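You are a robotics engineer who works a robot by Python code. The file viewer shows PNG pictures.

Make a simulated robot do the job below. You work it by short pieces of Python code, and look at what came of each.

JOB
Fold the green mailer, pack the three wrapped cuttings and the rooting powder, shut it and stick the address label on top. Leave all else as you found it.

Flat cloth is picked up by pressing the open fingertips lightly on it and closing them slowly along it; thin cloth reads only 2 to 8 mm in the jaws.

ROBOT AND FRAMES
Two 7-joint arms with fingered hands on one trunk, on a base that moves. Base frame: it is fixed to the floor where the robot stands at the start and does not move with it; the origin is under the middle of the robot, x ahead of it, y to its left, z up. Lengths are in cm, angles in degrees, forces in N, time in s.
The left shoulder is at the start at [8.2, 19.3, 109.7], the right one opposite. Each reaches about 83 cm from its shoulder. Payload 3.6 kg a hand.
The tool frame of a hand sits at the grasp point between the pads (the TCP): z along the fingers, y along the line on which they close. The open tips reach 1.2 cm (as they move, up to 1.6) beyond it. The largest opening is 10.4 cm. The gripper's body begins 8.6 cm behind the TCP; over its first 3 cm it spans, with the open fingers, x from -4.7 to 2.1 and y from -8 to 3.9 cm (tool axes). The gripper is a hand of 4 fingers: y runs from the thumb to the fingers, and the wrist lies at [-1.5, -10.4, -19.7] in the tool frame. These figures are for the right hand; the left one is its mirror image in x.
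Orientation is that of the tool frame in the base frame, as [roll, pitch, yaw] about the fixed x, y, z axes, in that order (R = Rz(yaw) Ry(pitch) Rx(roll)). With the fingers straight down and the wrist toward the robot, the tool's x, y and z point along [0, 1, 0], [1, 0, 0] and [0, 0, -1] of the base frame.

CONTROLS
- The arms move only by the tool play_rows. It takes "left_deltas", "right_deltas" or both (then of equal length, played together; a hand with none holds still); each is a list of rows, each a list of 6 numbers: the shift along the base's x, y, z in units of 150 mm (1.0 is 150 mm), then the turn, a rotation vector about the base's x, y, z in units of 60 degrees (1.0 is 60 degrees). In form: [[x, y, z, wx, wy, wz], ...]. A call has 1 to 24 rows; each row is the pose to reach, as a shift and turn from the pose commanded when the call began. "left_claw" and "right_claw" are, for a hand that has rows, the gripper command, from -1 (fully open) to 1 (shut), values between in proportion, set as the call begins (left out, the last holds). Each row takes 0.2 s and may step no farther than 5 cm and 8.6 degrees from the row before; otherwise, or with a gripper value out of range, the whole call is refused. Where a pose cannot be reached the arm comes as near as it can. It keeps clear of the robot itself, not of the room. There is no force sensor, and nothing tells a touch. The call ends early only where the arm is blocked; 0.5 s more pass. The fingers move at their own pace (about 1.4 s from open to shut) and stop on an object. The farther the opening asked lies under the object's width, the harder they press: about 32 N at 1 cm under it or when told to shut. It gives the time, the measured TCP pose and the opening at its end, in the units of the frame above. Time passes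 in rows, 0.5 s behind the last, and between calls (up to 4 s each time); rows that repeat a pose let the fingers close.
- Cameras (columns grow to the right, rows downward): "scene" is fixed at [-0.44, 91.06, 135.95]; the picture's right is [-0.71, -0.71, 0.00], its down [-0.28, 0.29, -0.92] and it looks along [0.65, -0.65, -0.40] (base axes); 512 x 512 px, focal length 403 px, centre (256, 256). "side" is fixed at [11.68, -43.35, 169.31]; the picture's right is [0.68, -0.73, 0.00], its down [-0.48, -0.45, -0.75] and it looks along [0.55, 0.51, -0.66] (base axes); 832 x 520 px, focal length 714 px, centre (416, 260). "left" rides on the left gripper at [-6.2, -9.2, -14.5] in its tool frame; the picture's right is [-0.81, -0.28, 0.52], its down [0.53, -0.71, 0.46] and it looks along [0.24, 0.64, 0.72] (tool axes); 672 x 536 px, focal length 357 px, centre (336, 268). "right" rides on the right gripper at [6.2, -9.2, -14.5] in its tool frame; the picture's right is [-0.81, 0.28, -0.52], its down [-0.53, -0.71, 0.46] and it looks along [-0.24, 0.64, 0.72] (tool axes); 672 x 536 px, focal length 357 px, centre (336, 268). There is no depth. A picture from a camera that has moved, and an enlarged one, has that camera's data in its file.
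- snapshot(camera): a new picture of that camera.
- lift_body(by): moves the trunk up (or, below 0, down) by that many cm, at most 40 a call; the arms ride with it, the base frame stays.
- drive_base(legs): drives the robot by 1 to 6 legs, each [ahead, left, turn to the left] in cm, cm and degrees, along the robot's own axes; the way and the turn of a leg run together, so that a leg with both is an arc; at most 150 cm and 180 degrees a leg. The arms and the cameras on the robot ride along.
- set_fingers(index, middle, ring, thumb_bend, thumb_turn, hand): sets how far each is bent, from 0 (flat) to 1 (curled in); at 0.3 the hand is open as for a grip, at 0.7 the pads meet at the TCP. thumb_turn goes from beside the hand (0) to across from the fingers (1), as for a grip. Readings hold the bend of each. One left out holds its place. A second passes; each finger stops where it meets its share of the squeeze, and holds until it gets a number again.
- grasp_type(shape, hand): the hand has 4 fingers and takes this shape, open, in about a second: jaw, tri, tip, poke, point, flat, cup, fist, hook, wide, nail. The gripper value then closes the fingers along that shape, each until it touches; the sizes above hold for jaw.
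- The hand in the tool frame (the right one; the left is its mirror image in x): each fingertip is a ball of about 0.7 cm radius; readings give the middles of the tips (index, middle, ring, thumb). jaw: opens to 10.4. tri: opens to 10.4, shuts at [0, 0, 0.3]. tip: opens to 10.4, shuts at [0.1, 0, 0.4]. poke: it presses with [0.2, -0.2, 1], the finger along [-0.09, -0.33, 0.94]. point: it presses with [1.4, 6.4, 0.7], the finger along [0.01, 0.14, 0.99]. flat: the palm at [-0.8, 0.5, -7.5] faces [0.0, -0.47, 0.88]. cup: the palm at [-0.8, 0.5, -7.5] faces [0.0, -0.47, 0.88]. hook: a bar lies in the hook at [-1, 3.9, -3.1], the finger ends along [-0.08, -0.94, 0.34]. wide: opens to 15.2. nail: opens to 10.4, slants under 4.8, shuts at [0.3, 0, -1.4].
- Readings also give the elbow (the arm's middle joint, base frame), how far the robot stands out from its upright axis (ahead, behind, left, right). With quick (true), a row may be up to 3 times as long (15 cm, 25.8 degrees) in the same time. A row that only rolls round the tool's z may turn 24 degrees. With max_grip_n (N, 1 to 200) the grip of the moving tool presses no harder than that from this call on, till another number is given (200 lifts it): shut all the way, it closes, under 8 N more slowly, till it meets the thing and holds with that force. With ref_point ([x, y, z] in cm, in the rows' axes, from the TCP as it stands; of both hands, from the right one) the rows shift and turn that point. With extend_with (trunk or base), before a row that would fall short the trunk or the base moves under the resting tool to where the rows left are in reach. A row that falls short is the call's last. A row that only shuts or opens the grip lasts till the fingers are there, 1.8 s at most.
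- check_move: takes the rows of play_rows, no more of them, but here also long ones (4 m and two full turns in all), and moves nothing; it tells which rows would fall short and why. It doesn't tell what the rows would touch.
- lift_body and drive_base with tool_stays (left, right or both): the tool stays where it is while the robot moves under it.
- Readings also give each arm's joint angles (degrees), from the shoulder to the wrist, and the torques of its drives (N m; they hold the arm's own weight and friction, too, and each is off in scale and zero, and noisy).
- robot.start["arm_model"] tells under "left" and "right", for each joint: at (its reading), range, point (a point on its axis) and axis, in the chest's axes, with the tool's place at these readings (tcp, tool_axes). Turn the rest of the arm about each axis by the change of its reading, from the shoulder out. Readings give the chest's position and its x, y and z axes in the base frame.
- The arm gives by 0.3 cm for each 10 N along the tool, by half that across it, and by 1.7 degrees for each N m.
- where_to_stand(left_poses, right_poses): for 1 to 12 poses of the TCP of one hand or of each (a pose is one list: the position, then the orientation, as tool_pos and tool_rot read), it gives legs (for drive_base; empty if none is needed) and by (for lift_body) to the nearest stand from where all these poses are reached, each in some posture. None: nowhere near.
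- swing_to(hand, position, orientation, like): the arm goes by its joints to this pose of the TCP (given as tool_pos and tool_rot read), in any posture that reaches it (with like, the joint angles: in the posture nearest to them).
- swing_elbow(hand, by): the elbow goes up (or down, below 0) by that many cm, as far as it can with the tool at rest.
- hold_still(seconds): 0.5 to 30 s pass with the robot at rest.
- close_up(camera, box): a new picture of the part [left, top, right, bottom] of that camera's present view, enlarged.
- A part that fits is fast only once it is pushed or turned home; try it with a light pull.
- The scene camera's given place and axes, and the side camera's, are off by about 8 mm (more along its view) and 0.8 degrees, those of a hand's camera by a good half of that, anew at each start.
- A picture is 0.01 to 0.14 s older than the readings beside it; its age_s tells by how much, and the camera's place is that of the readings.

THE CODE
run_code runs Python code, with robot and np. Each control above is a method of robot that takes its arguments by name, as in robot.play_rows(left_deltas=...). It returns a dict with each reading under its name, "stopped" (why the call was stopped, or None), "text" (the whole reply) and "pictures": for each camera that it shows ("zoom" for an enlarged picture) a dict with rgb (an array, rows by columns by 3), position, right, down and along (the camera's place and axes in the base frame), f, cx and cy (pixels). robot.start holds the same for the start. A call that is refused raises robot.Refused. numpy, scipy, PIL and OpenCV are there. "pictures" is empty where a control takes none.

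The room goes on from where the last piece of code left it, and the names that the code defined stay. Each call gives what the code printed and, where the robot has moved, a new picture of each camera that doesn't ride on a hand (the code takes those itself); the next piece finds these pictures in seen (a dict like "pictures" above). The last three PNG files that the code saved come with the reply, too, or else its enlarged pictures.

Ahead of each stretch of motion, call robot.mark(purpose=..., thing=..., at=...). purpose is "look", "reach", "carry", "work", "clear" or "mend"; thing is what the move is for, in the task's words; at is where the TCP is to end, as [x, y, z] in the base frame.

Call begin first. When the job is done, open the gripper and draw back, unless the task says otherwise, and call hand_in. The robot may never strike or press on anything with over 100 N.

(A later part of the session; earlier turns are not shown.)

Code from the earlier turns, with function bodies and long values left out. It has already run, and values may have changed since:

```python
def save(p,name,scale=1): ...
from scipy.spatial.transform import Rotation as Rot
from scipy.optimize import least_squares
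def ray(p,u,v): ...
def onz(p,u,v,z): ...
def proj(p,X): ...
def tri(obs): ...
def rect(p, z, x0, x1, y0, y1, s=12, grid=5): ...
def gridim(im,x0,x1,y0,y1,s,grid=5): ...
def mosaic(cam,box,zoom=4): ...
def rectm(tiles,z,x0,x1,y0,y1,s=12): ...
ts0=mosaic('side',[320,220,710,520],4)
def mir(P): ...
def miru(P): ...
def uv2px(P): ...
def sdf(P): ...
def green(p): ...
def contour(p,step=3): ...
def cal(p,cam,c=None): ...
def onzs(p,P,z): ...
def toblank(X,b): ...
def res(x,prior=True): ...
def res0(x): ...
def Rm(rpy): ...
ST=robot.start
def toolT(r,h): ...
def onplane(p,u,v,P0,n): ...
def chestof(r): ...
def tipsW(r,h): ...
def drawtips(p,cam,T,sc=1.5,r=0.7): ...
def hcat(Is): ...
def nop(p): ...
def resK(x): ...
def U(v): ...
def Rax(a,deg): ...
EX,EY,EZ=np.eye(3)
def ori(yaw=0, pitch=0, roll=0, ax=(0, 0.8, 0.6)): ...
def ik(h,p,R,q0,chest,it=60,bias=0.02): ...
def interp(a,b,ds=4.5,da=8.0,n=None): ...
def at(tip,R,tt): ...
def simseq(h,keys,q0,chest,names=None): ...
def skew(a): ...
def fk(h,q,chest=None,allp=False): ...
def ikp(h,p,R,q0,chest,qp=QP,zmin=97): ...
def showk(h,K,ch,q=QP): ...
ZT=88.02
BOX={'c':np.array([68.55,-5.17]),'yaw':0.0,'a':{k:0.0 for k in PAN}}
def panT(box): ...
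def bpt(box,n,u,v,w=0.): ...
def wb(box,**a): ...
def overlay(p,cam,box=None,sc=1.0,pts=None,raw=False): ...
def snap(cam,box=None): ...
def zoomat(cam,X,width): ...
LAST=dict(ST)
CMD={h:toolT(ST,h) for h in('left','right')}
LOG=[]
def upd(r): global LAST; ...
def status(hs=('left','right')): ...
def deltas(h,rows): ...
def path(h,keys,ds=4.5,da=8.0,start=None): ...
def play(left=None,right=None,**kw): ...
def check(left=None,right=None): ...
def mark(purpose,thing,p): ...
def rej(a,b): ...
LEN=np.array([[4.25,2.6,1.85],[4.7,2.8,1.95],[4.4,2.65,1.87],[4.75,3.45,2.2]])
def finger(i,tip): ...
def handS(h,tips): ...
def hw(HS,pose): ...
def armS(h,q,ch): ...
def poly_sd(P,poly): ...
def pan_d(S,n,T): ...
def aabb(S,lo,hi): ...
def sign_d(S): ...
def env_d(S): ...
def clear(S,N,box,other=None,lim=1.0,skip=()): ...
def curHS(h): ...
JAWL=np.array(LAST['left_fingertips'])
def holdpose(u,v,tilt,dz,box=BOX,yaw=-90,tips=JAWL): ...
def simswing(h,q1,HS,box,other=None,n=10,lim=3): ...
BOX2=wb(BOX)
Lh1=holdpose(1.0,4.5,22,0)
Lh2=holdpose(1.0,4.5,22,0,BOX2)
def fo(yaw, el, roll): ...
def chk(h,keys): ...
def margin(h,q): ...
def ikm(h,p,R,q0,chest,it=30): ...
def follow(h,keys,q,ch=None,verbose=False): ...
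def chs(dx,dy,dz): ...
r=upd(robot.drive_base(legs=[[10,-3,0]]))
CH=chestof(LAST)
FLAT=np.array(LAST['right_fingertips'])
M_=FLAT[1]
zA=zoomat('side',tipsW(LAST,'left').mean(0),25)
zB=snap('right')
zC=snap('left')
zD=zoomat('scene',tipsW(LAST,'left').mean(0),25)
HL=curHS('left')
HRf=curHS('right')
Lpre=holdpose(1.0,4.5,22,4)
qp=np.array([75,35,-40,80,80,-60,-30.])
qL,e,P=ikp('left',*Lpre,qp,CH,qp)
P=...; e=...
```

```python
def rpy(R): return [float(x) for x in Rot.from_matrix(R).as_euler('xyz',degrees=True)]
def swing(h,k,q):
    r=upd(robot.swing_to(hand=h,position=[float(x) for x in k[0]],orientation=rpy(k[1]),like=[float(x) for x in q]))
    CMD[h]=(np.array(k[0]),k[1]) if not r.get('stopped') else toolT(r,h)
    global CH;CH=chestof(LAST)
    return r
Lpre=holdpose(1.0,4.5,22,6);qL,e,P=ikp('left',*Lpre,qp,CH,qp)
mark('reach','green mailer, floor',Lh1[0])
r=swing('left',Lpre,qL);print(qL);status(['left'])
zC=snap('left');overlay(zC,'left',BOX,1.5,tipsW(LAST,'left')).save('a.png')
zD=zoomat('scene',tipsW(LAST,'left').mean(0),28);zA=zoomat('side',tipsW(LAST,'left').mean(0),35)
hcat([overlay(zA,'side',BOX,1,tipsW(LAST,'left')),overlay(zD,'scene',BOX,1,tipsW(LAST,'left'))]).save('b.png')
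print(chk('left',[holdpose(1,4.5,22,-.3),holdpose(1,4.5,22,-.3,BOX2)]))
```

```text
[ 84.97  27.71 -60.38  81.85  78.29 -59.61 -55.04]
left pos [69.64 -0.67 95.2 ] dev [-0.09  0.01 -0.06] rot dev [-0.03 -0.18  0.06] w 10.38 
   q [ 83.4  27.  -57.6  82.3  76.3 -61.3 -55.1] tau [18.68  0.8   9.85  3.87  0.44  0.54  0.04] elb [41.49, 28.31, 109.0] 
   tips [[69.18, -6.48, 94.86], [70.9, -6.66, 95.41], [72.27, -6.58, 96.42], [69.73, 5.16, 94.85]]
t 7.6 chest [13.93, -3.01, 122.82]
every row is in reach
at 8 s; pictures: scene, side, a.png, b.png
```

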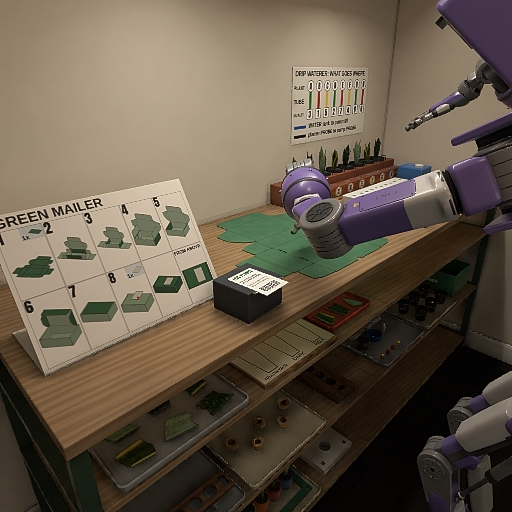

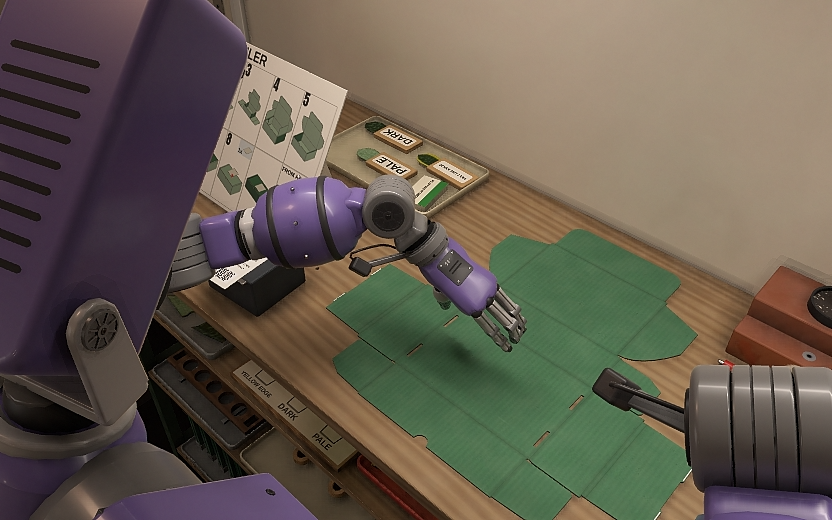

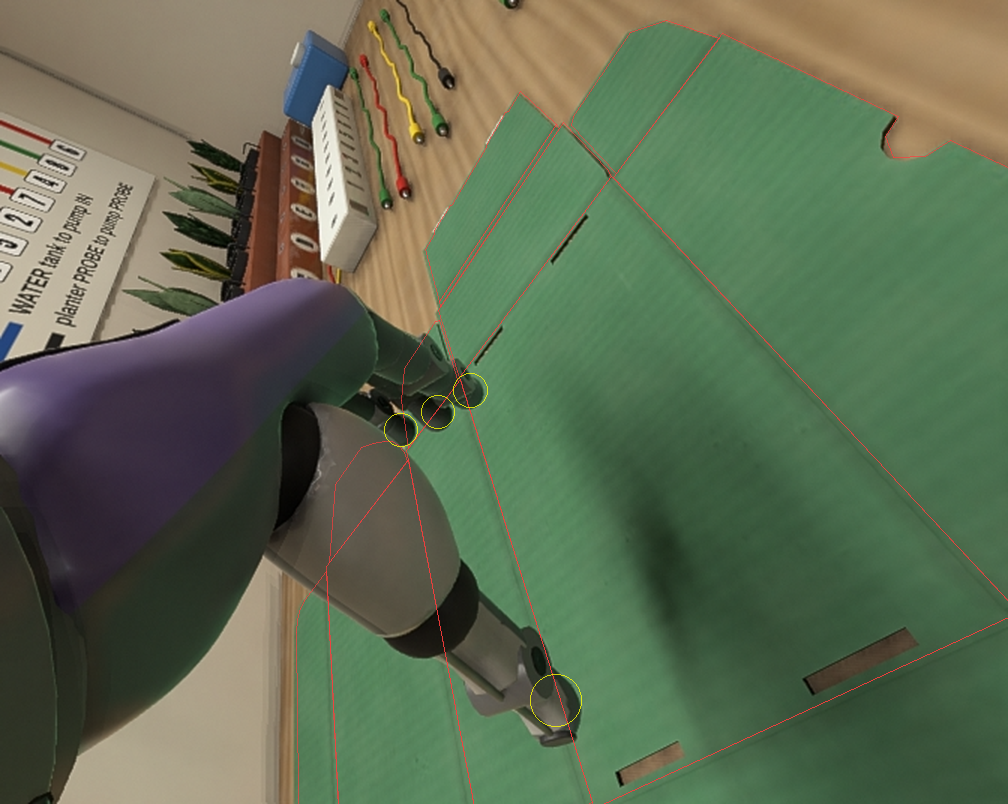

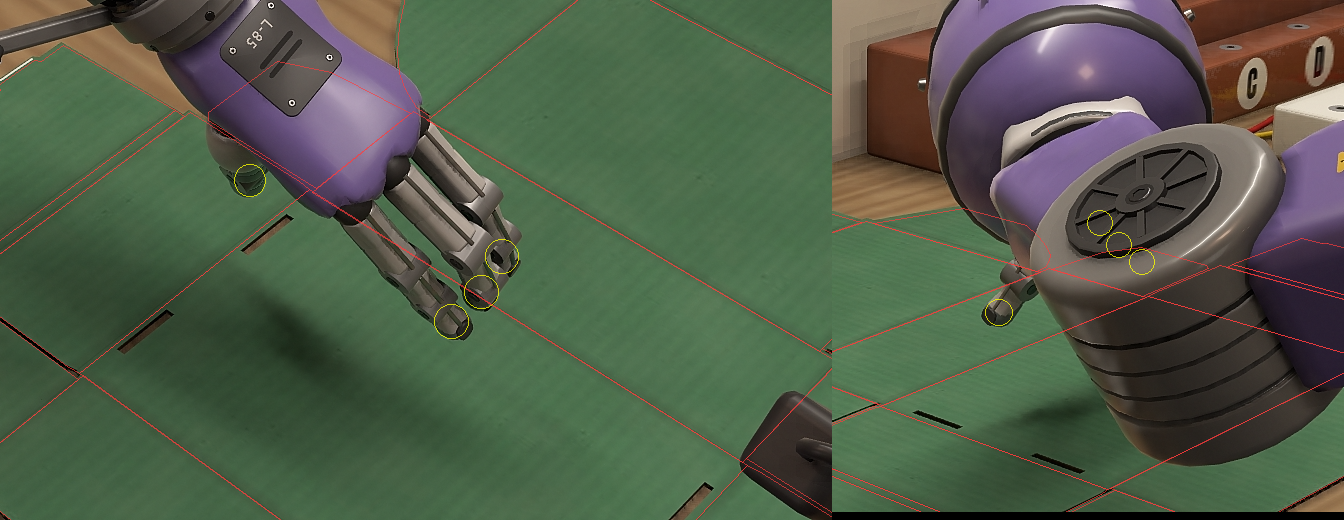

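```python
def force(h,r0,r1):
    t,R,P,A=fk(h,r1[h+'_joint angles'],chestof(r1),True);J=np.cross(A,t-P)/100
    dt=np.array(r1[h+'_joint torques'])-np.array(r0[h+'_joint torques']);w=1/np.array([1,1,1,.7,.3,.3,.3])
    return -np.linalg.lstsq(J*w[:,None],dt*w,rcond=None)[0]
r0=dict(LAST)
r=play(left=[holdpose(1,4.5,22,d) for d in(3.5,1.5,.5,0,-.25)]);status(['left']);print('F',force('left',r0,LAST),LAST['left_fingertips'],LAST['left_bend'])
zA=zoomat('side',tipsW(LAST,'left').mean(0),25);zC=snap('left')
hcat([overlay(zA,'side',None,1),overlay(zC,'left',BOX,1,tipsW(LAST,'left'))]).save('b.png')
```

```text
left pos [69.66 -0.78 89.32] dev [-0.07 -0.1   0.31] rot dev [-0.03 -0.18  0.16] w 10.41 
   q [ 78.3  25.8 -59.8  77.4  75.6 -54.7 -60.5] tau [16.02  0.53  6.52  3.3   0.23  0.18  0.06] elb [40.64, 27.82, 106.77] 
   tips [[69.21, -6.59, 88.98], [70.93, -6.76, 89.53], [72.3, -6.68, 90.54], [69.72, 5.15, 89.13]]
t 8.9 chest [13.83, -2.99, 123.07]
F [-0.91  1.96  6.43] [[-0.62, 5.8, 0.29], [1.18, 5.99, 0.43], [2.83, 5.94, 0.01], [0.06, -5.93, 0.05]] [0.3, 0.3, 0.3, 0.29, 0.98]
at 9 s; pictures: scene, side, b.png
```

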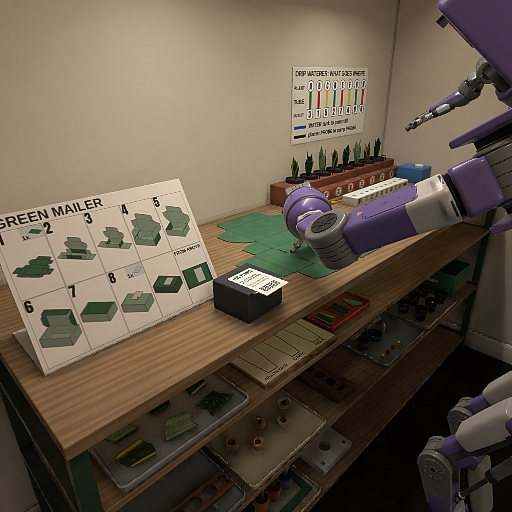

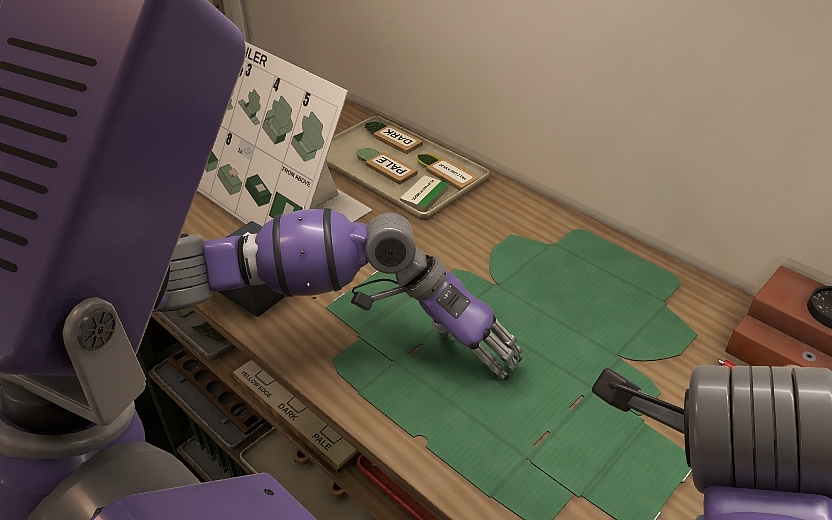

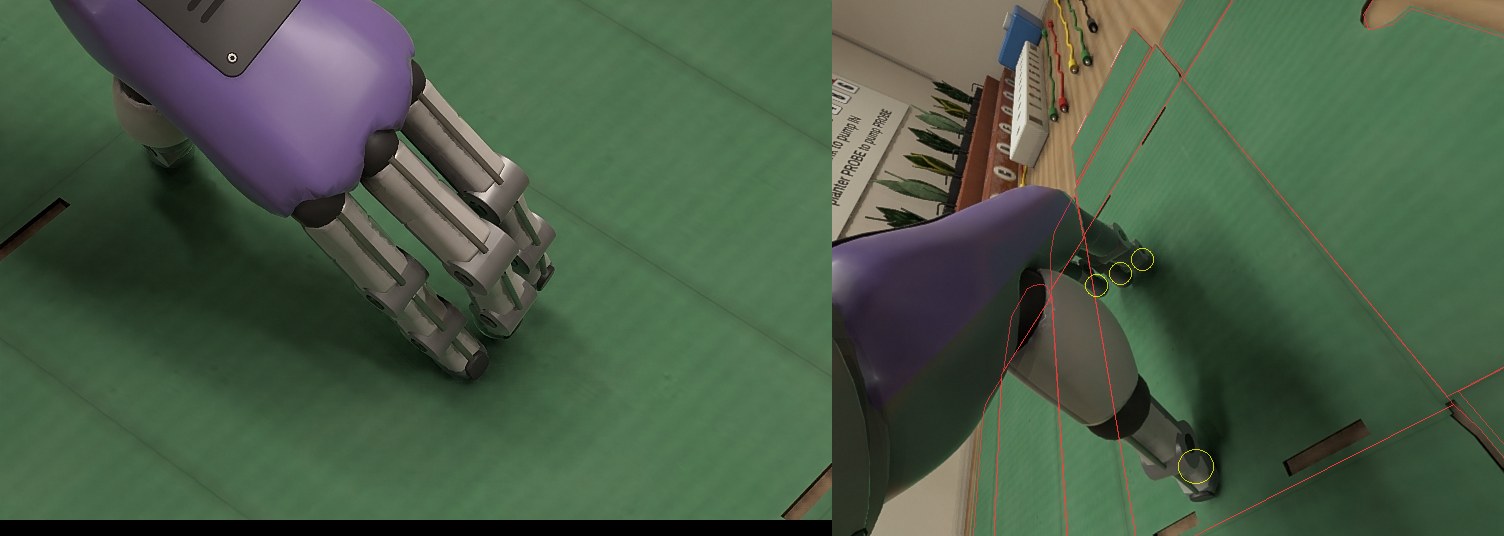

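```python
JAWL2=JAWL.copy();JAWL2[3,2]+=0.28   # the thumb's ball ends a little beyond its reading
def ease(n): s=np.arange(1,n+1)/n;return s*s*(3-2*s)
def shifted(box,dx,dy=0): b=wb(box);b['c']=b['c']+[dx,dy];return b
rows=[holdpose(1,4.5,22,-.42,tips=JAWL2)]*1+[holdpose(1,4.5,22,-.42,shifted(BOX,-16.2*s),tips=JAWL2) for s in ease(10)]
mark('work','green mailer, draw to the table edge',rows[-1][0])
r=play(left=rows);status(['left']);print(LAST['left_fingertips'],LAST['left_bend'])
BOX=shifted(BOX,-16.2)
zA=snap('side',[180,240,630,520]);zC=snap('left');zB=snap('right')
overlay(zA,'side',BOX,1.4).save('a.png')
hcat([overlay(zB,'right',BOX,1),overlay(zC,'left',BOX,1,tipsW(LAST,'left'))]).save('b.png')
```

```text
left pos [53.68 -0.67 89.29] dev [0.2  0.02 0.32] rot dev [-0.57 -0.22  0.36] w 9.46 
   q [ 66.2  41.9 -62.7 119.3  55.2 -56.2 -30.4] tau [10.26  2.1   4.11  3.07  0.35 -0.23 -0.06] elb [33.73, 35.16, 104.64] 
   tips [[53.18, -6.62, 89.0], [54.97, -6.65, 89.42], [56.34, -6.58, 90.44], [53.62, 5.21, 89.12]]
t 11.6 chest [13.91, -2.94, 122.94]
[[-0.64, 5.94, 0.15], [1.18, 5.99, 0.43], [2.83, 5.94, 0.01], [-0.05, -5.88, 0.07]] [0.31, 0.3, 0.3, 0.35, 0.98]
at 12 s; pictures: scene, side, a.png, b.png
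```

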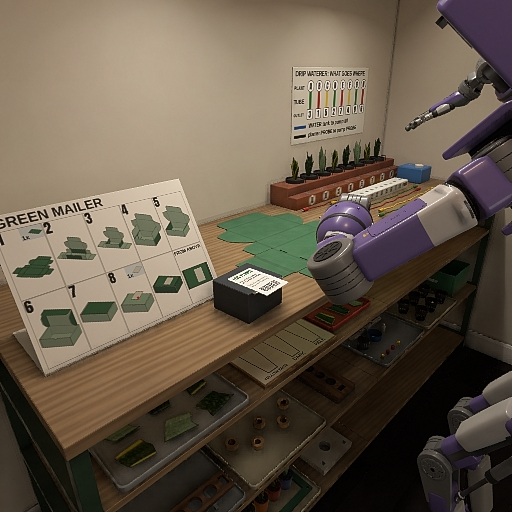

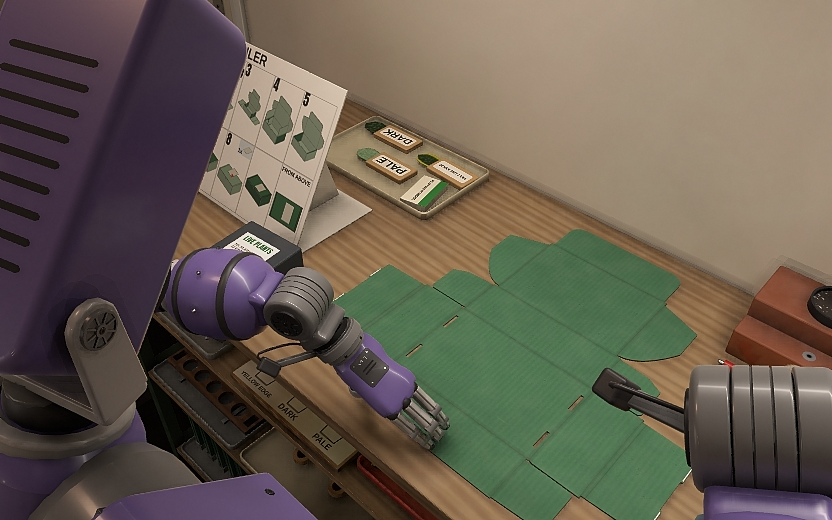

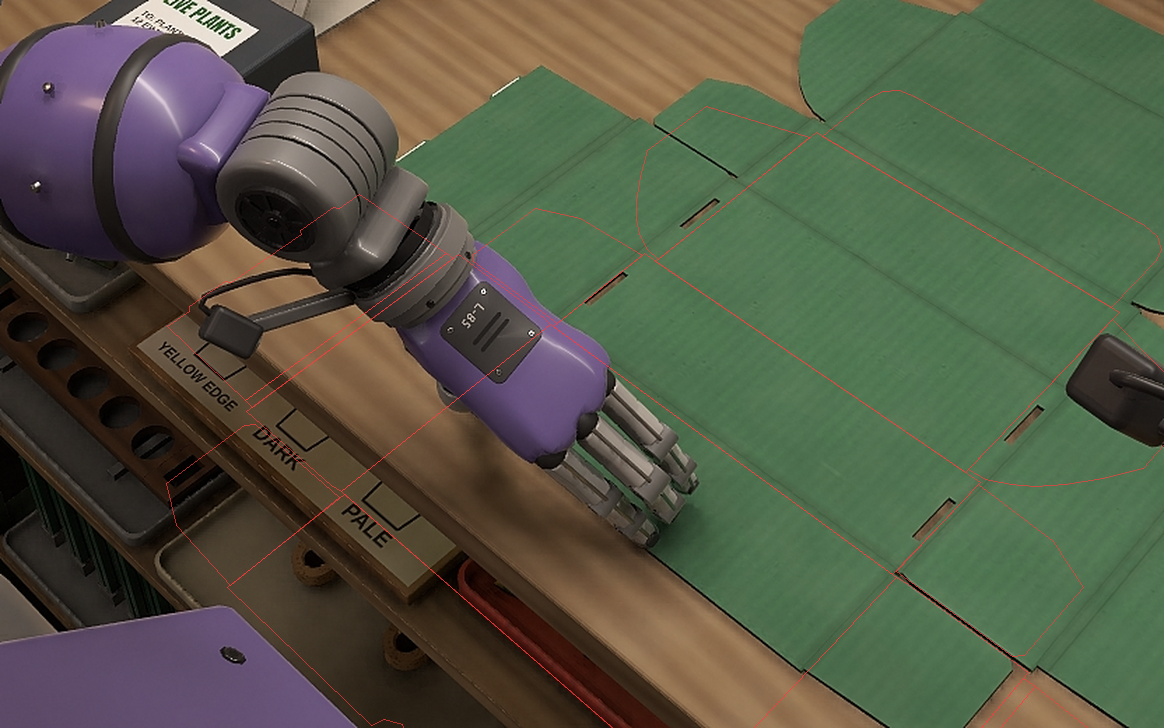

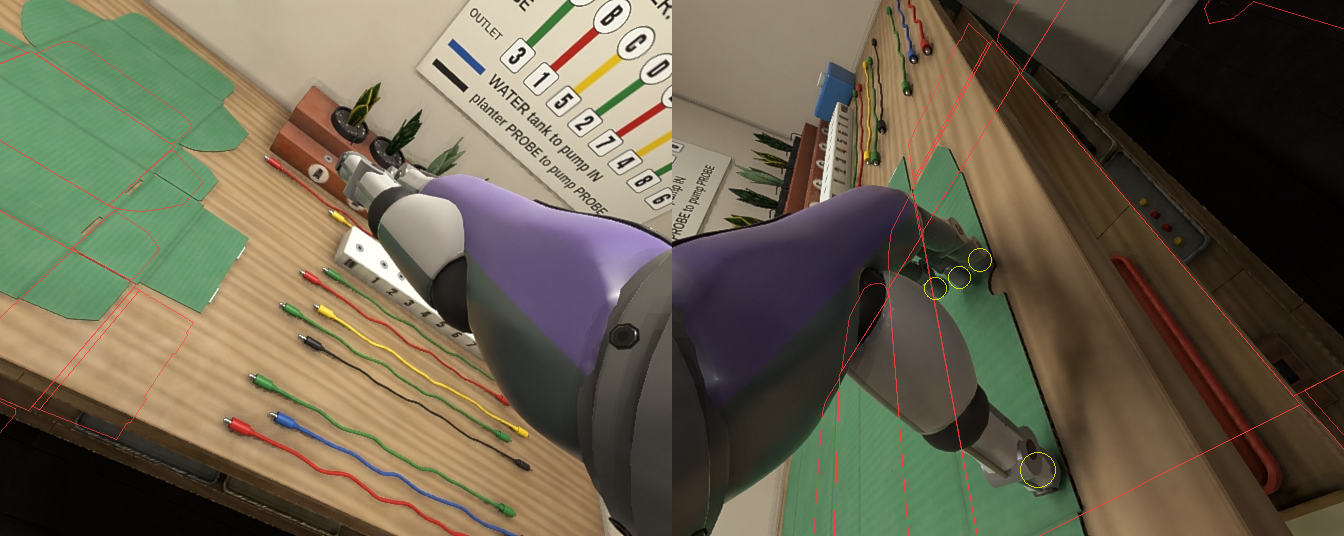

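```python
BOX=shifted(BOX,16.2)
ts1=mosaic('side',[440,220,700,400],4)
def fitflat(tiles,cam,c0,tol=1.0):
    Xs=[]
    for p in tiles:
        P=contour(p,3)
        if len(P): Xs.append(onzs(cal(p,cam),P,ZT+.23))
    X=np.concatenate(Xs);b=np.r_[c0,0,0,1.002,1.005];X=X[abs(sdf(toblank(X,b)))<tol]
    s=least_squares(lambda x:sdf(toblank(X,np.r_[x,0,1.002,1.005])),np.r_[c0,0],loss='cauchy',f_scale=.05);return s.x
print(fitflat(ts1,'side',BOX['c']),fitflat([t for t in ts0],'side',BOX['c']))
# gravity model from free-air readings
def gbasis(h,r):
    ch=chestof(r);t,R,P,A=fk(h,r[h+'_joint angles'],ch,True);g=np.array([0,0,9.81])
    pts=[((P[1]+P[3])/2,3),(P[3],3),(P[4],4),(P[5],5),(P[6],6),(t,7)]
    return np.array([[np.dot(np.cross(A[j],X-P[j])/100,g) if j<n else 0 for X,n in pts] for j in range(7)])
free=[ST]+[r for r in LOG if r.get('t',0)<8]
A_=np.vstack([gbasis(h,r) for r in free for h in('left','right')]);b_=np.concatenate([r[h+'_joint torques'] for r in free for h in('left','right')])
from scipy.optimize import nnls
GM,_=nnls(A_,b_);print(GM,(A_@GM-b_).reshape(-1,7).round(1))
def fext(h,r=None,pt=None):
    r=r or LAST;t,R,P,A=fk(h,r[h+'_joint angles'],chestof(r),True);t=t if pt is None else pt;J=np.cross(A,t-P)/100
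    dt=np.array(r[h+'_joint torques'])-gbasis(h,r)@GM;w=1/np.array([1,1,1,.7,.3,.3,.3])
    F=-np.linalg.lstsq(J*w[:,None],dt*w,rcond=None)[0];return F,dt+J@F
for r in LOG[-3:]:print(r['t'],fext('left',r))
```

```text
[68.43 -5.16 -0.03] [68.54 -5.17  0.01]
[0.   0.   3.48 0.   1.16 0.28] [[ 0.3  0.2 -1.3 -0.7  0.2  0.1  0.1]
 [ 2.  -0.1 -1.1 -0.6 -0.1 -0.2  0.1]
 [ 0.3  0.3 -1.2 -0.7  0.2  0.1  0. ]
 [ 1.8 -0.4 -1.  -0.5 -0.  -0.1  0.1]
 [-0.   0.3 -1.7 -0.7  0.1  0.2  0.1]
 [ 1.8  0.4 -1.8 -0.4 -0.2 -0.3  0.1]
 [ 0.3  0.1 -1.1 -1.   0.2  0.2  0. ]
 [ 2.1  0.2 -1.3 -0.4 -0.1 -0.2  0.1]
 [ 0.2 -0.3 -2.   0.2 -0.2  0.2 -0.1]
 [ 2.2 -0.2 -1.2 -0.4 -0.1 -0.2  0.1]]
7.6 (array([ 1.57, -1.55, -2.03]), array([-0.83, -0.18,  1.51, -0.44,  0.11, -0.01,  0.02]))
8.9 (array([0.28, 0.16, 4.12]), array([-0.2 , -0.19,  0.61, -0.3 ,  0.06, -0.02,  0.04]))
11.6 (array([1.18, 0.51, 7.79]), array([ 0.55, -0.15, -0.4 , -0.07,  0.04, -0.04, -0.13]))
at 14 s; pictures: 107_zoom.png, 108_zoom.png, 109_zoom.png
```

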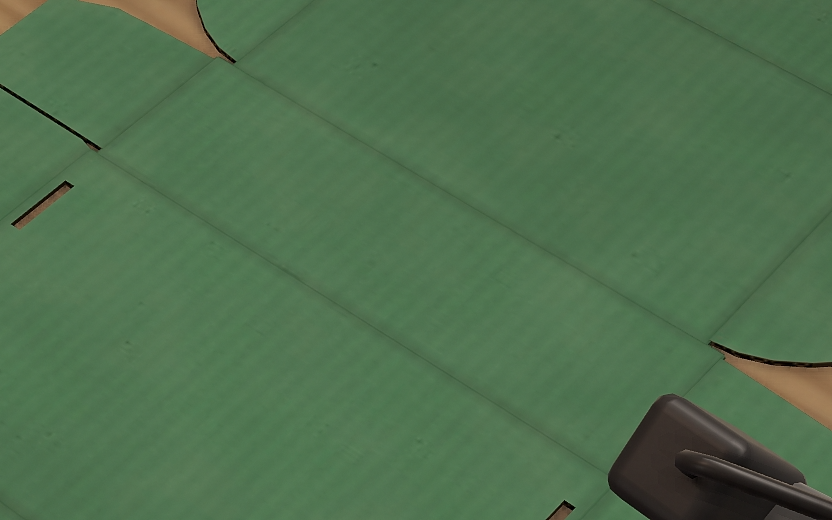

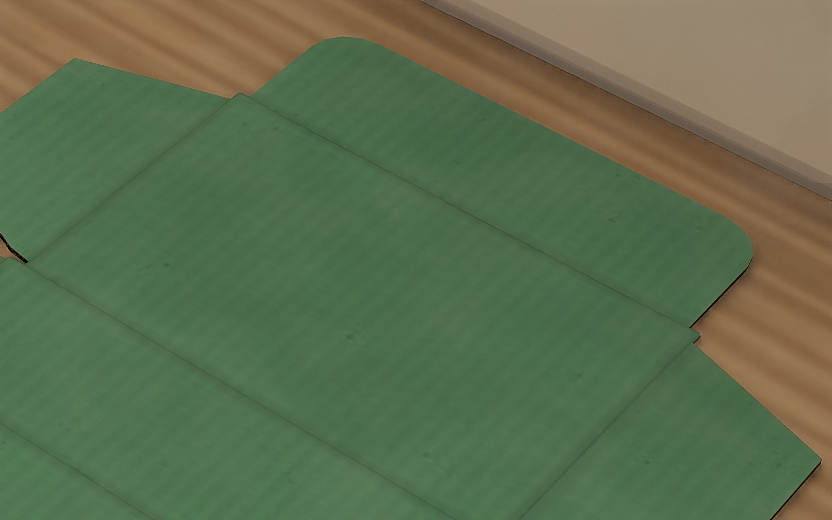

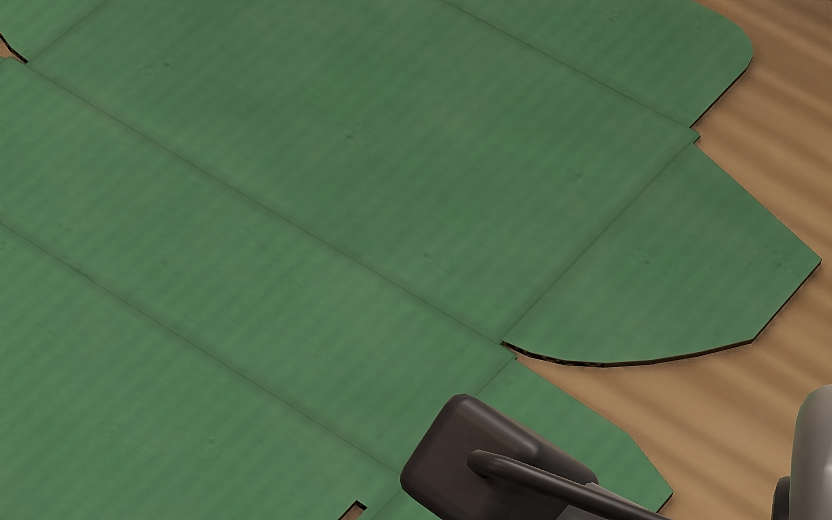

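```python
BOX['c']=np.array([68.43,-5.16])
RLh=Rax(EX,-7)@Rax(EY,-26)@ori(-88)
print((JAWL@RLh.T).round(2))
def Lhook(x,z): return at((x,18.3,z),RLh,JAWL[3])
RRh=fo(12,-58,55);print((FLAT@RRh.T).round(2))
def Rhook(x,z): return at((x,-28.8,z),RRh,FLAT[1])
qLn=np.array(LAST['left_joint angles'])
kL=[(CMD['left'][0]+[0.5,0,2.5],CMD['left'][1]),Lhook(76.5,93),Lhook(77.8,88.65),Lhook(60.2,88.65)]
Q,mm,we,tot=follow('left',kL,qLn,verbose=True)
for k,q in zip(kL,Q):print(clear(np.vstack([hw(HL,k),armS('left',q,CH)]),HL[1],BOX,None,4))
print(chk('left',kL))
seed=np.array([70,40,-20,80,-70,60,-130.])
qR,e,P=ikp('right',*Rhook(78.5,95),seed,CH,seed);print(qR,e,P[3],P[5])
simswing('right',qR,HRf,BOX,lim=6)
kR=[Rhook(78.5,88.55),Rhook(61,88.55)]
Q,mm,we,tot=follow('right',kR,qR,verbose=True)
for k,q in zip(kR,Q):print(clear(np.vstack([hw(HRf,k),armS('right',q,CH)]),HRf[1],BOX,None,3))
```

```text
[[-0.25 -5.83  0.27]
 [ 1.44 -5.87  0.95]
 [ 2.73 -5.63  2.02]
 [-0.07  5.76 -0.98]]
[[ 8.89 -4.1  -2.02]
 [ 8.3  -5.66 -3.99]
 [ 6.45 -7.23 -4.15]
 [ 7.69 -2.09  2.7 ]]
   [ 69.  42. -62. 120.  58. -60. -30.] e 0.0 elb [ 35.  35. 106.] wr [ 48.  10. 110.]
   [ 84.  32. -51.  59.  97. -60. -88.] e 0.0 elb [ 41.  31. 110.] wr [ 69.  25. 111.]
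   [ 83.  27. -51.  47.  99. -59. -98.] e 0.0 elb [ 42.  28. 109.] wr [ 70.  25. 106.]
   [ 62.  57. -52. 105.  89. -43. -68.] e 0.0 elb [ 29.  41. 108.] wr [ 53.  25. 106.]
table:2.28(idxT) F:2.08(idxT) eFL:2.76(thT)

table:-0.09(thT) base:1.45(idxT) B:0.98(idxT) eBL:0.98(idxT) oL:1.48(idxT) sL:2.28(th2) iL:1.11(ths2)
table:-0.09(thT) base:1.07(idxT) F:0.98(idxT) eFL:0.98(idxT) oL:1.10(idxT) sL:2.15(thT) iL:0.18(thT)
every row is in reach
[  79.78   40.23  -39.44   79.72 -114.18   84.32 -116.66] 6.435842014908755e-05 [ 37.95 -40.96 110.14] [ 64.4  -32.6  118.42]
0.0 [ 50. -40. 119.] dev 0 
0.1 [ 53. -40. 117.] dev 1 
0.2 [ 55. -39. 116.] dev 3 
0.3 [ 58. -38. 114.] dev 3 
0.4 [ 60. -37. 112.] dev 4 
0.5 [ 62. -35. 110.] dev 4 
0.6 [ 64. -34. 108.] dev 4 
0.7 [ 66. -31. 106.] dev 4 
0.8 [ 68. -29. 103.] dev 3 
0.9 [ 69. -26. 101.] dev 2 
1.0 [ 70. -23.  99.] dev 0 iR:5.98(ringT)
   [  74.   39.  -41.   77. -116.   77. -120.] e 0.0 elb [ 37. -40. 108.] wr [ 64. -33. 112.]
   [  47.   66.  -32.  122. -114.   70.  -98.] e 0.0 elb [ 24. -50. 110.] wr [ 47. -33. 112.]
table:-0.33(ringT) eBR:2.83(idxT) iR:0.18(ringT)
table:-0.33(ringT) oR:2.37(idxT) sR:1.98(idxT) iR:-0.37(midT)
at 16 s; pictures: scene, side
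```

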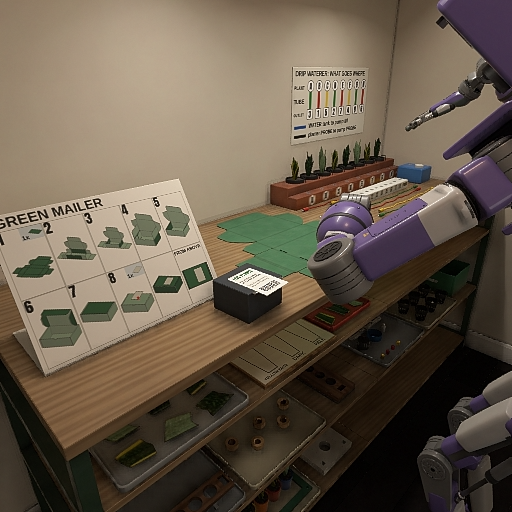

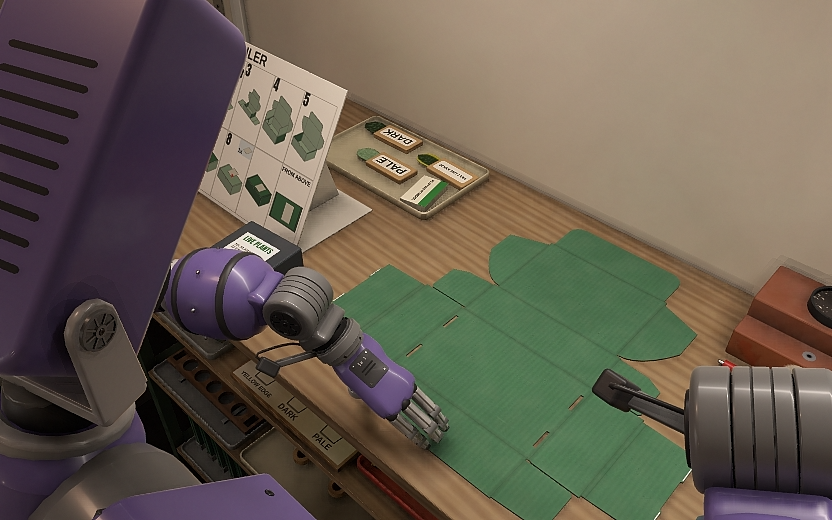

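```python
def Rhook(x,z): return at((x,-29.5,z),RRh,FLAT[2])
mark('reach','green mailer, far edges of the side panels',Rhook(77.8,88.6)[0])
qR,e,P=ikp('right',*Rhook(77.8,95),seed,CH,seed)
swing('right',Rhook(77.8,95),qR)
rl=path('left',[(CMD['left'][0]+[0.5,0,2.2],CMD['left'][1],1),Lhook(76.0,92.5)])+[Lhook(77.6,90.5),Lhook(77.8,89.2),Lhook(77.8,88.68)]
n=len(rl);rr=[Rhook(77.8,95-(95-89.2)*s) for s in ease(n-1)]+[Rhook(77.8,88.6)]
mark('reach','green mailer, far edges of the side panels',rl[-1][0])
play(left=rl,right=rr);status();print(fext('left')[0],fext('right')[0],LAST['left_fingertips'],LAST['right_fingertips'])
zB=snap('right');zC=snap('left')
hcat([overlay(zB,'right',BOX,1,tipsW(LAST,'right')),overlay(zC,'left',BOX,1,tipsW(LAST,'left'))]).save('b.png')
hcat([overlay(zoomat('scene',tipsW(LAST,'right')[2],16),'scene'),overlay(zoomat('scene',tipsW(LAST,'left')[3],16),'scene')]).save('a.png')
```

```text
left pos [77.9  12.48 89.72] dev [ 0.03 -0.06  0.06] rot dev [ 0.03  0.01 -0.18] w 9.48 
   q [ 82.1  26.1 -47.9  47.1  96.2 -60.  -97.4] tau [20.06  2.55  6.38  4.39  0.82  0.29  0.03] elb [41.36, 28.07, 108.93] 
   tips [[77.62, 6.73, 89.96], [79.32, 6.6, 90.66], [80.61, 6.84, 91.74], [77.81, 18.28, 88.76]]
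right pos [ 71.24 -22.36  92.9 ] dev [-0.11 -0.09  0.15] rot dev [0.19 0.13 0.16] w 9.6 
   q [  77.6   38.3  -45.2   73.3 -114.3   74.9 -119.6] tau [13.93  4.33  7.96  3.07  0.04 -0.33 -0.1 ] elb [38.07, -39.9, 108.95] 
   tips [[80.13, -26.42, 90.84], [79.54, -27.98, 88.87], [77.7, -29.56, 88.71], [78.95, -24.43, 95.58]]
t 21.2 chest [13.86, -2.99, 122.88]
[ 0.9  -0.52 -0.83] [-0.67  0.21  4.83] [[-0.64, 5.72, 0.3], [1.18, 5.99, 0.43], [2.83, 5.94, 0.01], [0.0, -5.88, 0.18]] [[1.21, 9.59, -2.53], [-1.08, 10.59, -1.87], [-3.29, 9.73, -2.39], [4.01, 5.7, -4.72]]
at 22 s; pictures: scene, side, b.png, a.png
```

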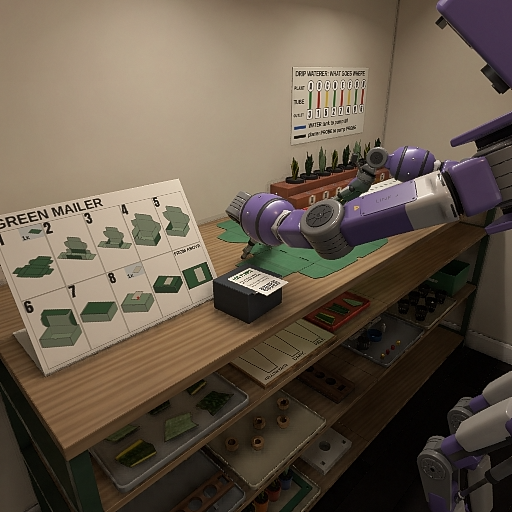

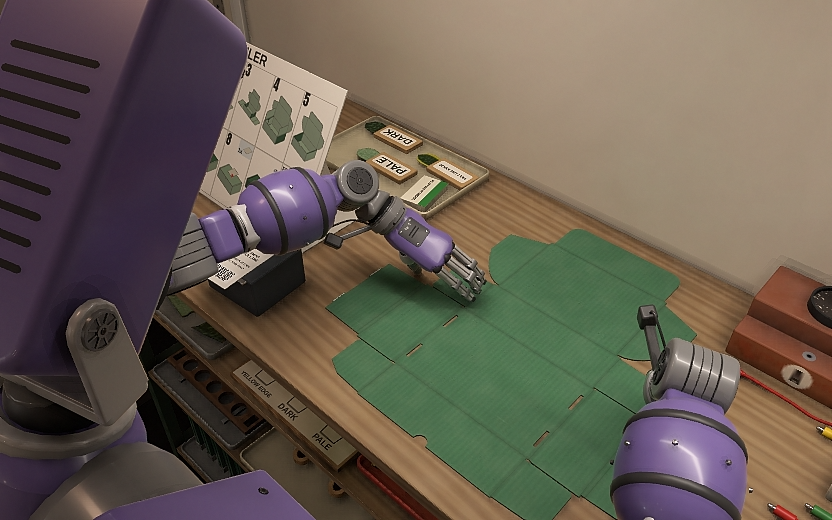

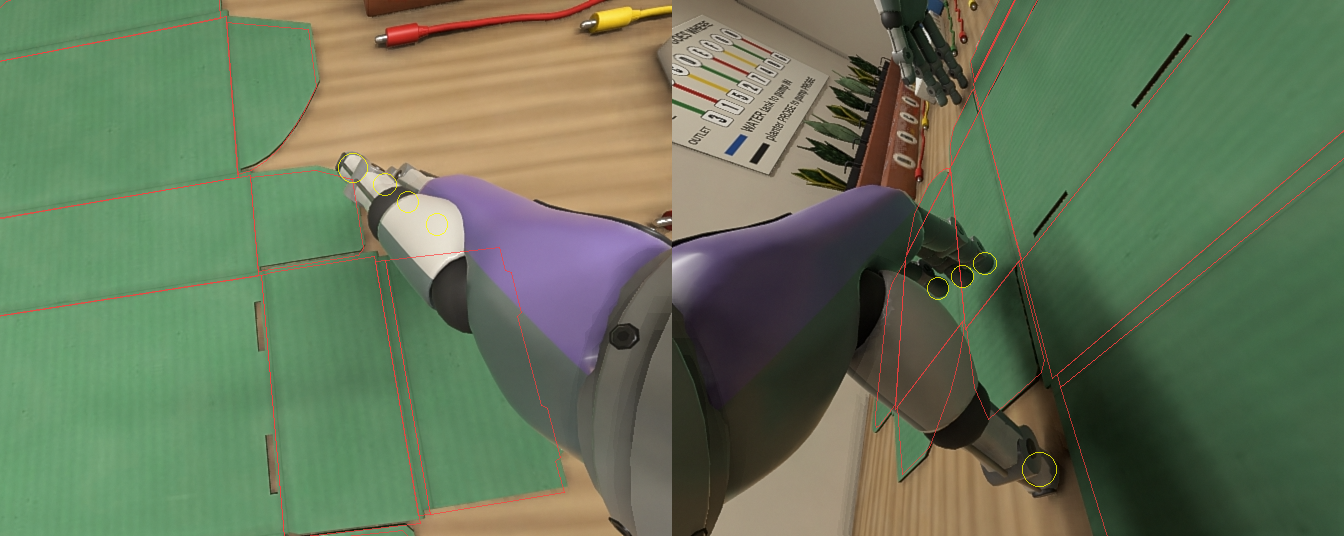

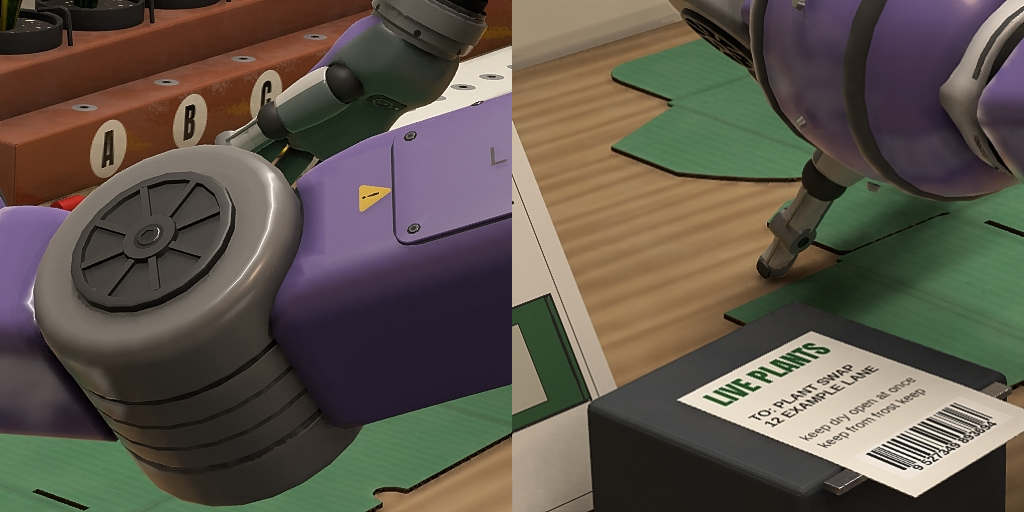

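```python
xs=[77.3,76.6,75.9]+list(75.9-(75.9-60.2)*np.array([.07,.18,.32,.47,.62,.76,.88,.96,1]))
rl=[Lhook(x,88.58) for x in xs];rr=[Rhook(x,88.6) for x in xs]
mark('work','green mailer, draw to the table edge',rl[-1][0])
play(left=rl,right=rr);status();print(fext('left')[0],fext('right')[0],LAST['left_fingertips'],LAST['right_fingertips'])
BOX2=shifted(BOX,-16.2)
zB=snap('right');zC=snap('left')
hcat([overlay(zB,'right',BOX2,1,tipsW(LAST,'right')),overlay(zC,'left',BOX2,1,tipsW(LAST,'left'))]).save('b.png')
overlay(snap('side',[180,240,630,520]),'side',BOX2,1.4).save('a.png')
```

```text
left pos [60.16 12.52 89.69] dev [-0.11 -0.02  0.13] rot dev [ 0.31 -0.17 -0.15] w 9.33 
   q [ 60.   56.9 -50.4 105.7  88.3 -43.8 -67.6] tau [11.05  6.27  7.32  2.9   0.45  0.01  0.24] elb [28.3, 41.29, 108.2] 
   tips [[59.88, 6.77, 89.9], [61.58, 6.64, 90.61], [62.87, 6.87, 91.69], [60.19, 17.84, 88.84]]
right pos [ 53.67 -22.36  92.95] dev [-0.08 -0.09  0.2 ] rot dev [-0.28 -0.3   0.06] w 9.6 
   q [  54.4   65.7  -40.4  120.6 -114.1   68.7  -95.8] tau [ 7.45  7.44  7.68  1.93  0.26 -0.03 -0.09] elb [25.43, -49.88, 110.8] 
   tips [[62.57, -26.46, 90.99], [61.99, -28.03, 89.03], [60.27, -29.67, 88.97], [61.35, -24.43, 95.7]]
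t 25.3 chest [14.02, -2.93, 122.92]
[ 2.04 -0.65  2.63] [ 0.8  -0.31  5.2 ] [[-0.64, 5.72, 0.3], [1.18, 5.99, 0.43], [2.83, 5.94, 0.01], [0.1, -5.38, 0.21]] [[1.21, 9.59, -2.53], [-1.08, 10.59, -1.87], [-3.22, 9.8, -2.53], [4.01, 5.7, -4.72]]
at 26 s; pictures: scene, side, b.png, a.png
```

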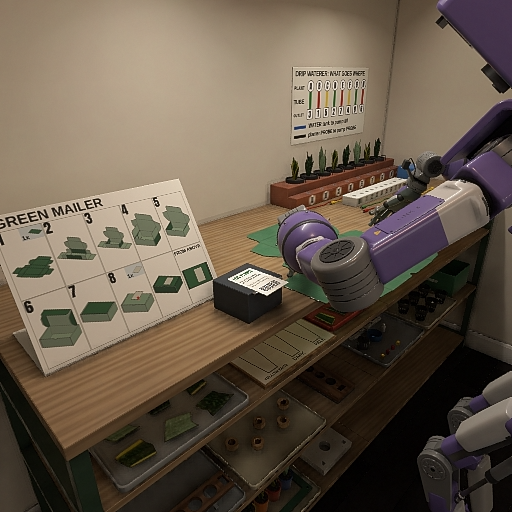

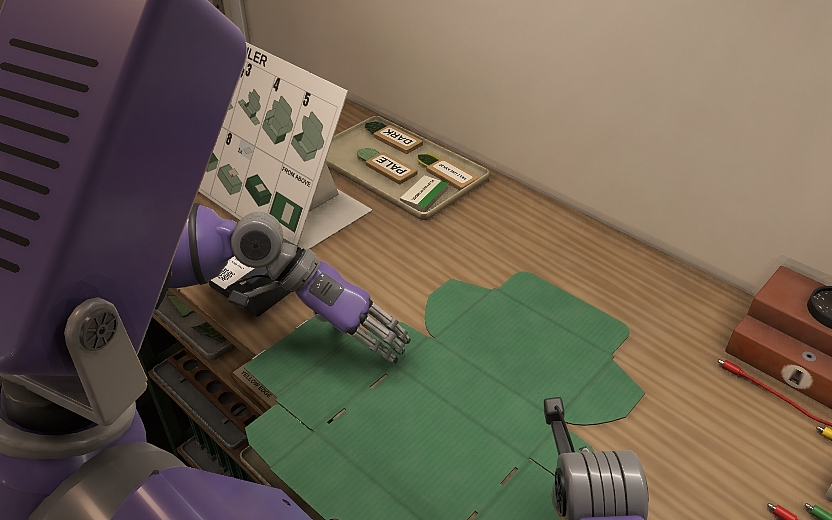

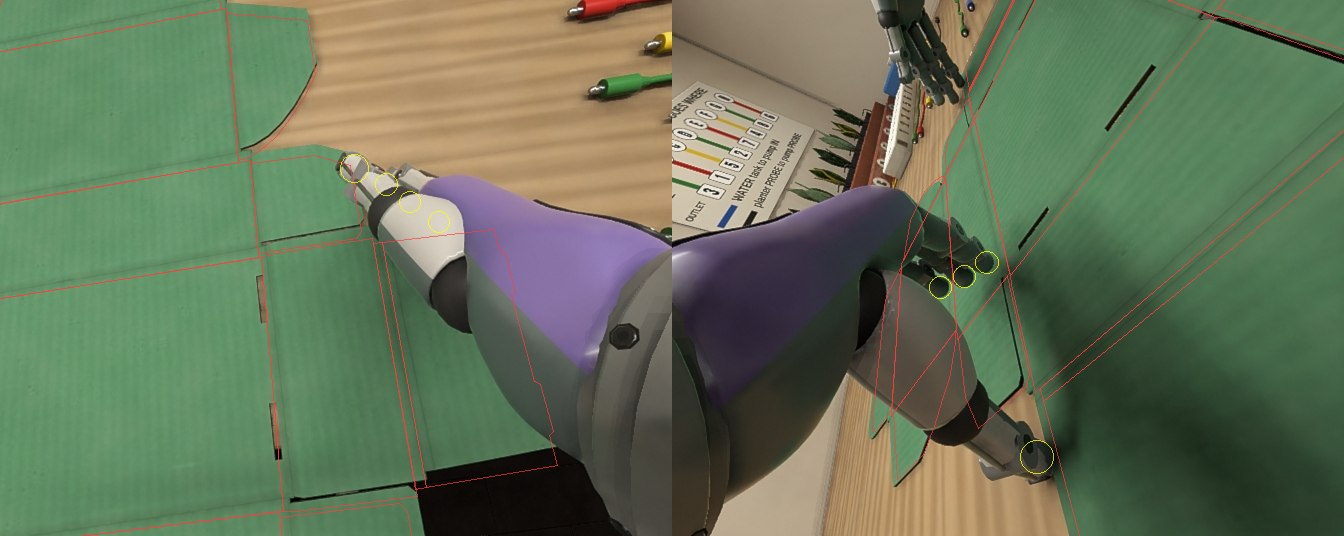

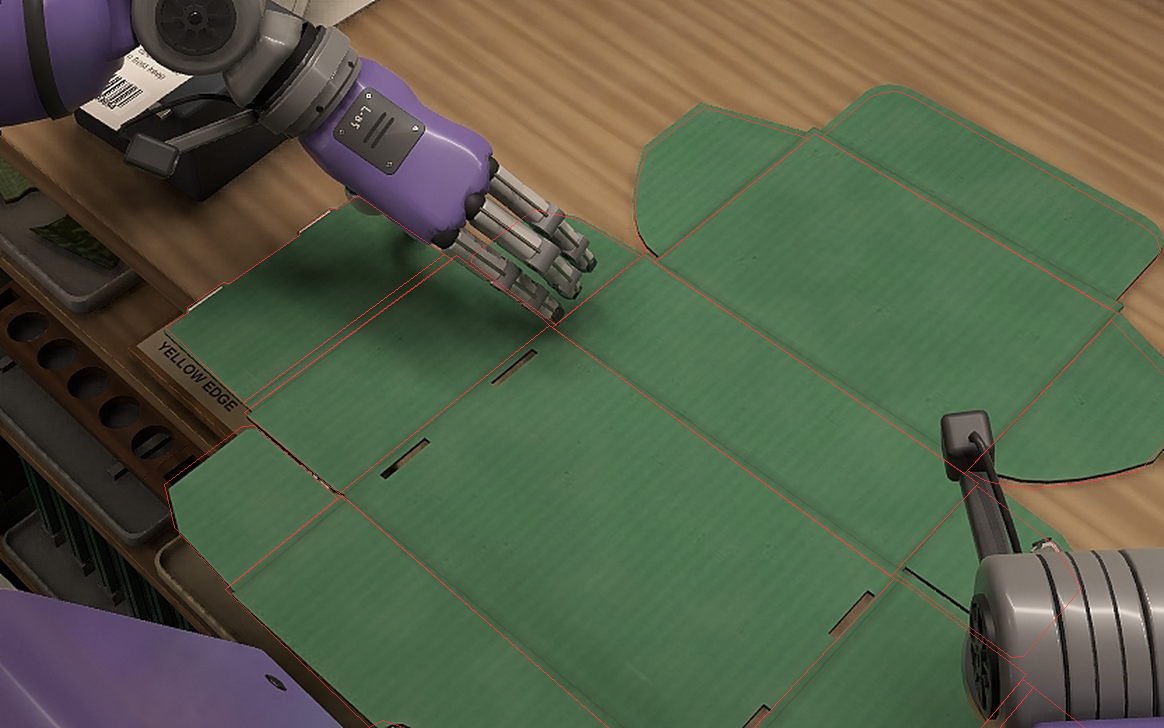

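```python
ts1=mosaic('side',[410,260,660,430],4)
x=fitflat(ts1,'side',BOX2['c']+[.4,0],.8);print(x)
BOX['c']=x[:2];BOX['yaw']=x[2]
zA=zoomat('side',bpt(BOX,'eFL',-11,14),20);overlay(zA,'side',BOX,1.3).save('a.png')
def HOLD(dz,box=None,u=1,v=4.5,tilt=22): return holdpose(u,v,tilt,dz,box or BOX,tips=JAWL2)
qLn=np.array(LAST['left_joint angles']);qRn=np.array(LAST['right_joint angles'])
kL=[(CMD['left'][0]+[0.5,0,2.2],CMD['left'][1]),HOLD(2),HOLD(-.42)]
Q,mm,we,tot=follow('left',kL,qLn,verbose=True);print(chk('left',kL))
SLh=np.vstack([hw(HL,HOLD(-.1)),armS('left',Q[-1],CH)])
def touch(HS,R,box,n,u,v,ref,gap=0.,side=-1,mask=None):
    # put hand point ref over (u,v) of panel n on its outer side, then shift along the normal till the nearest ball just touches
    T=panT(box);Rp,t=T[n];nrm=Rp[:,2]*side;k=at(Rp@np.array([u,v,0])+t+nrm*6,R,ref);s=0
    for _ in range(25):
        S=hw(HS,(k[0]-nrm*s,R));d=pan_d(S,n,T)[0]
        if mask is not None:d=d[mask]
        if abs(d.min()-gap)<.005:break
        s+=d.min()-gap
    return (k[0]-nrm*s,R)
def fwpose(a,gap=0,yaw=55,v=-2.5):
    el=np.interp(a,[0,110],[5,-8]);return touch(HRf,fo(yaw,el,172),wb(BOX,F=a),'F',-7.85-np.interp(a,[0,110],[5.6,5.2]),v,M_,gap)
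for a,g in((0,1.5),(0,0),(20,0),(45,0),(70,0),(90,0),(110,0)):
    k=fwpose(a,g);print(a,(k[0]+k[1]@M_).round(1),clear(hw(HRf,k),HRf[1],wb(BOX,F=a),SLh,2.0))
kR=[(CMD['right'][0]+[0.5,0,3],CMD['right'][1]),at((48,-32,97),fo(30,-35,100),M_),at((35,-27,91),fo(50,-8,150),M_),at((34,-18,85.5),fo(55,5,172),M_),fwpose(0,1.5),fwpose(45),fwpose(90),fwpose(110)]
Q,mm,we,tot=follow('right',kR,qRn,verbose=True);print(mm,chk('right',kR))
```

```text
[52.62 -5.63  1.11]
   [ 62.  57. -50. 106.  89. -46. -66.] e 0.0 elb [ 29.  41. 109.] wr [ 53.  25. 109.]
   [ 68.  41. -61. 121.  57. -61. -29.] e 0.0 elb [ 35.  35. 105.] wr [ 48.   9. 110.]
   [ 66.  41. -62. 119.  55. -58. -31.] e 0.0 elb [ 34.  35. 104.] wr [ 48.   9. 108.]
every row is in reach
0 [39.2 -8.4 84.3] F:1.50(th2) eFR:1.57(th2)
0 [39.2 -8.4 85.8] F:0.00(th2) eFR:0.12(ths1)
20 [38.9 -8.4 87.9] F:-0.00(thT) eFR:0.24(th2)
45 [39.3 -8.4 90.2] F:-0.00(thT) eFR:0.82(th2)
70 [41.  -8.4 92.4] F:-0.00(thT) eFR:1.30(ths2)
90 [42.9 -8.3 93.4] F:-0.00(idxT) eFR:1.69(ths2)
110 [45.  -8.3 93.6] F:0.00(idxT)
   [  58.   65.  -39.  121. -111.   73.  -95.] e 0.0 elb [ 26. -50. 111.] wr [ 48. -32. 115.]
   [  90.  119.  -99.  138.  -31.   21. -158.] e 0.0 elb [  4. -51. 127.] wr [ 28. -44. 112.]
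   [ 130.  136. -147.  113.  -15.   69. -164.] e 6.0 elb [ -4. -45. 114.] wr [ 19. -50.  96.]
   [ 154.  147. -147.  104.  -31.   81. -137.] e 23.5 elb [ -2. -41. 104.] wr [ 23. -51.  93.]
   [ 158.  147. -147.  117.  -38.   63. -139.] e 39.1 elb [ -0. -41. 102.] wr [ 28. -47.  98.]
   [ 151.  147. -147.  130.  -39.   51. -132.] e 30.9 elb [ -3. -41. 105.] wr [ 26. -43. 102.]
   [ 155.  147. -147.  138.  -50.   41. -113.] e 27.6 elb [ -1. -41. 103.] wr [ 28. -40. 105.]
   [ 160.  147. -147.  139.  -58.   39. -102.] e 28.3 elb [  0. -41. 102.] wr [ 29. -39. 106.]
[10.26  0.    0.    5.23 53.48 33.55  0.  ] every row is in reach
at 30 s; pictures: scene, side, a.png
```

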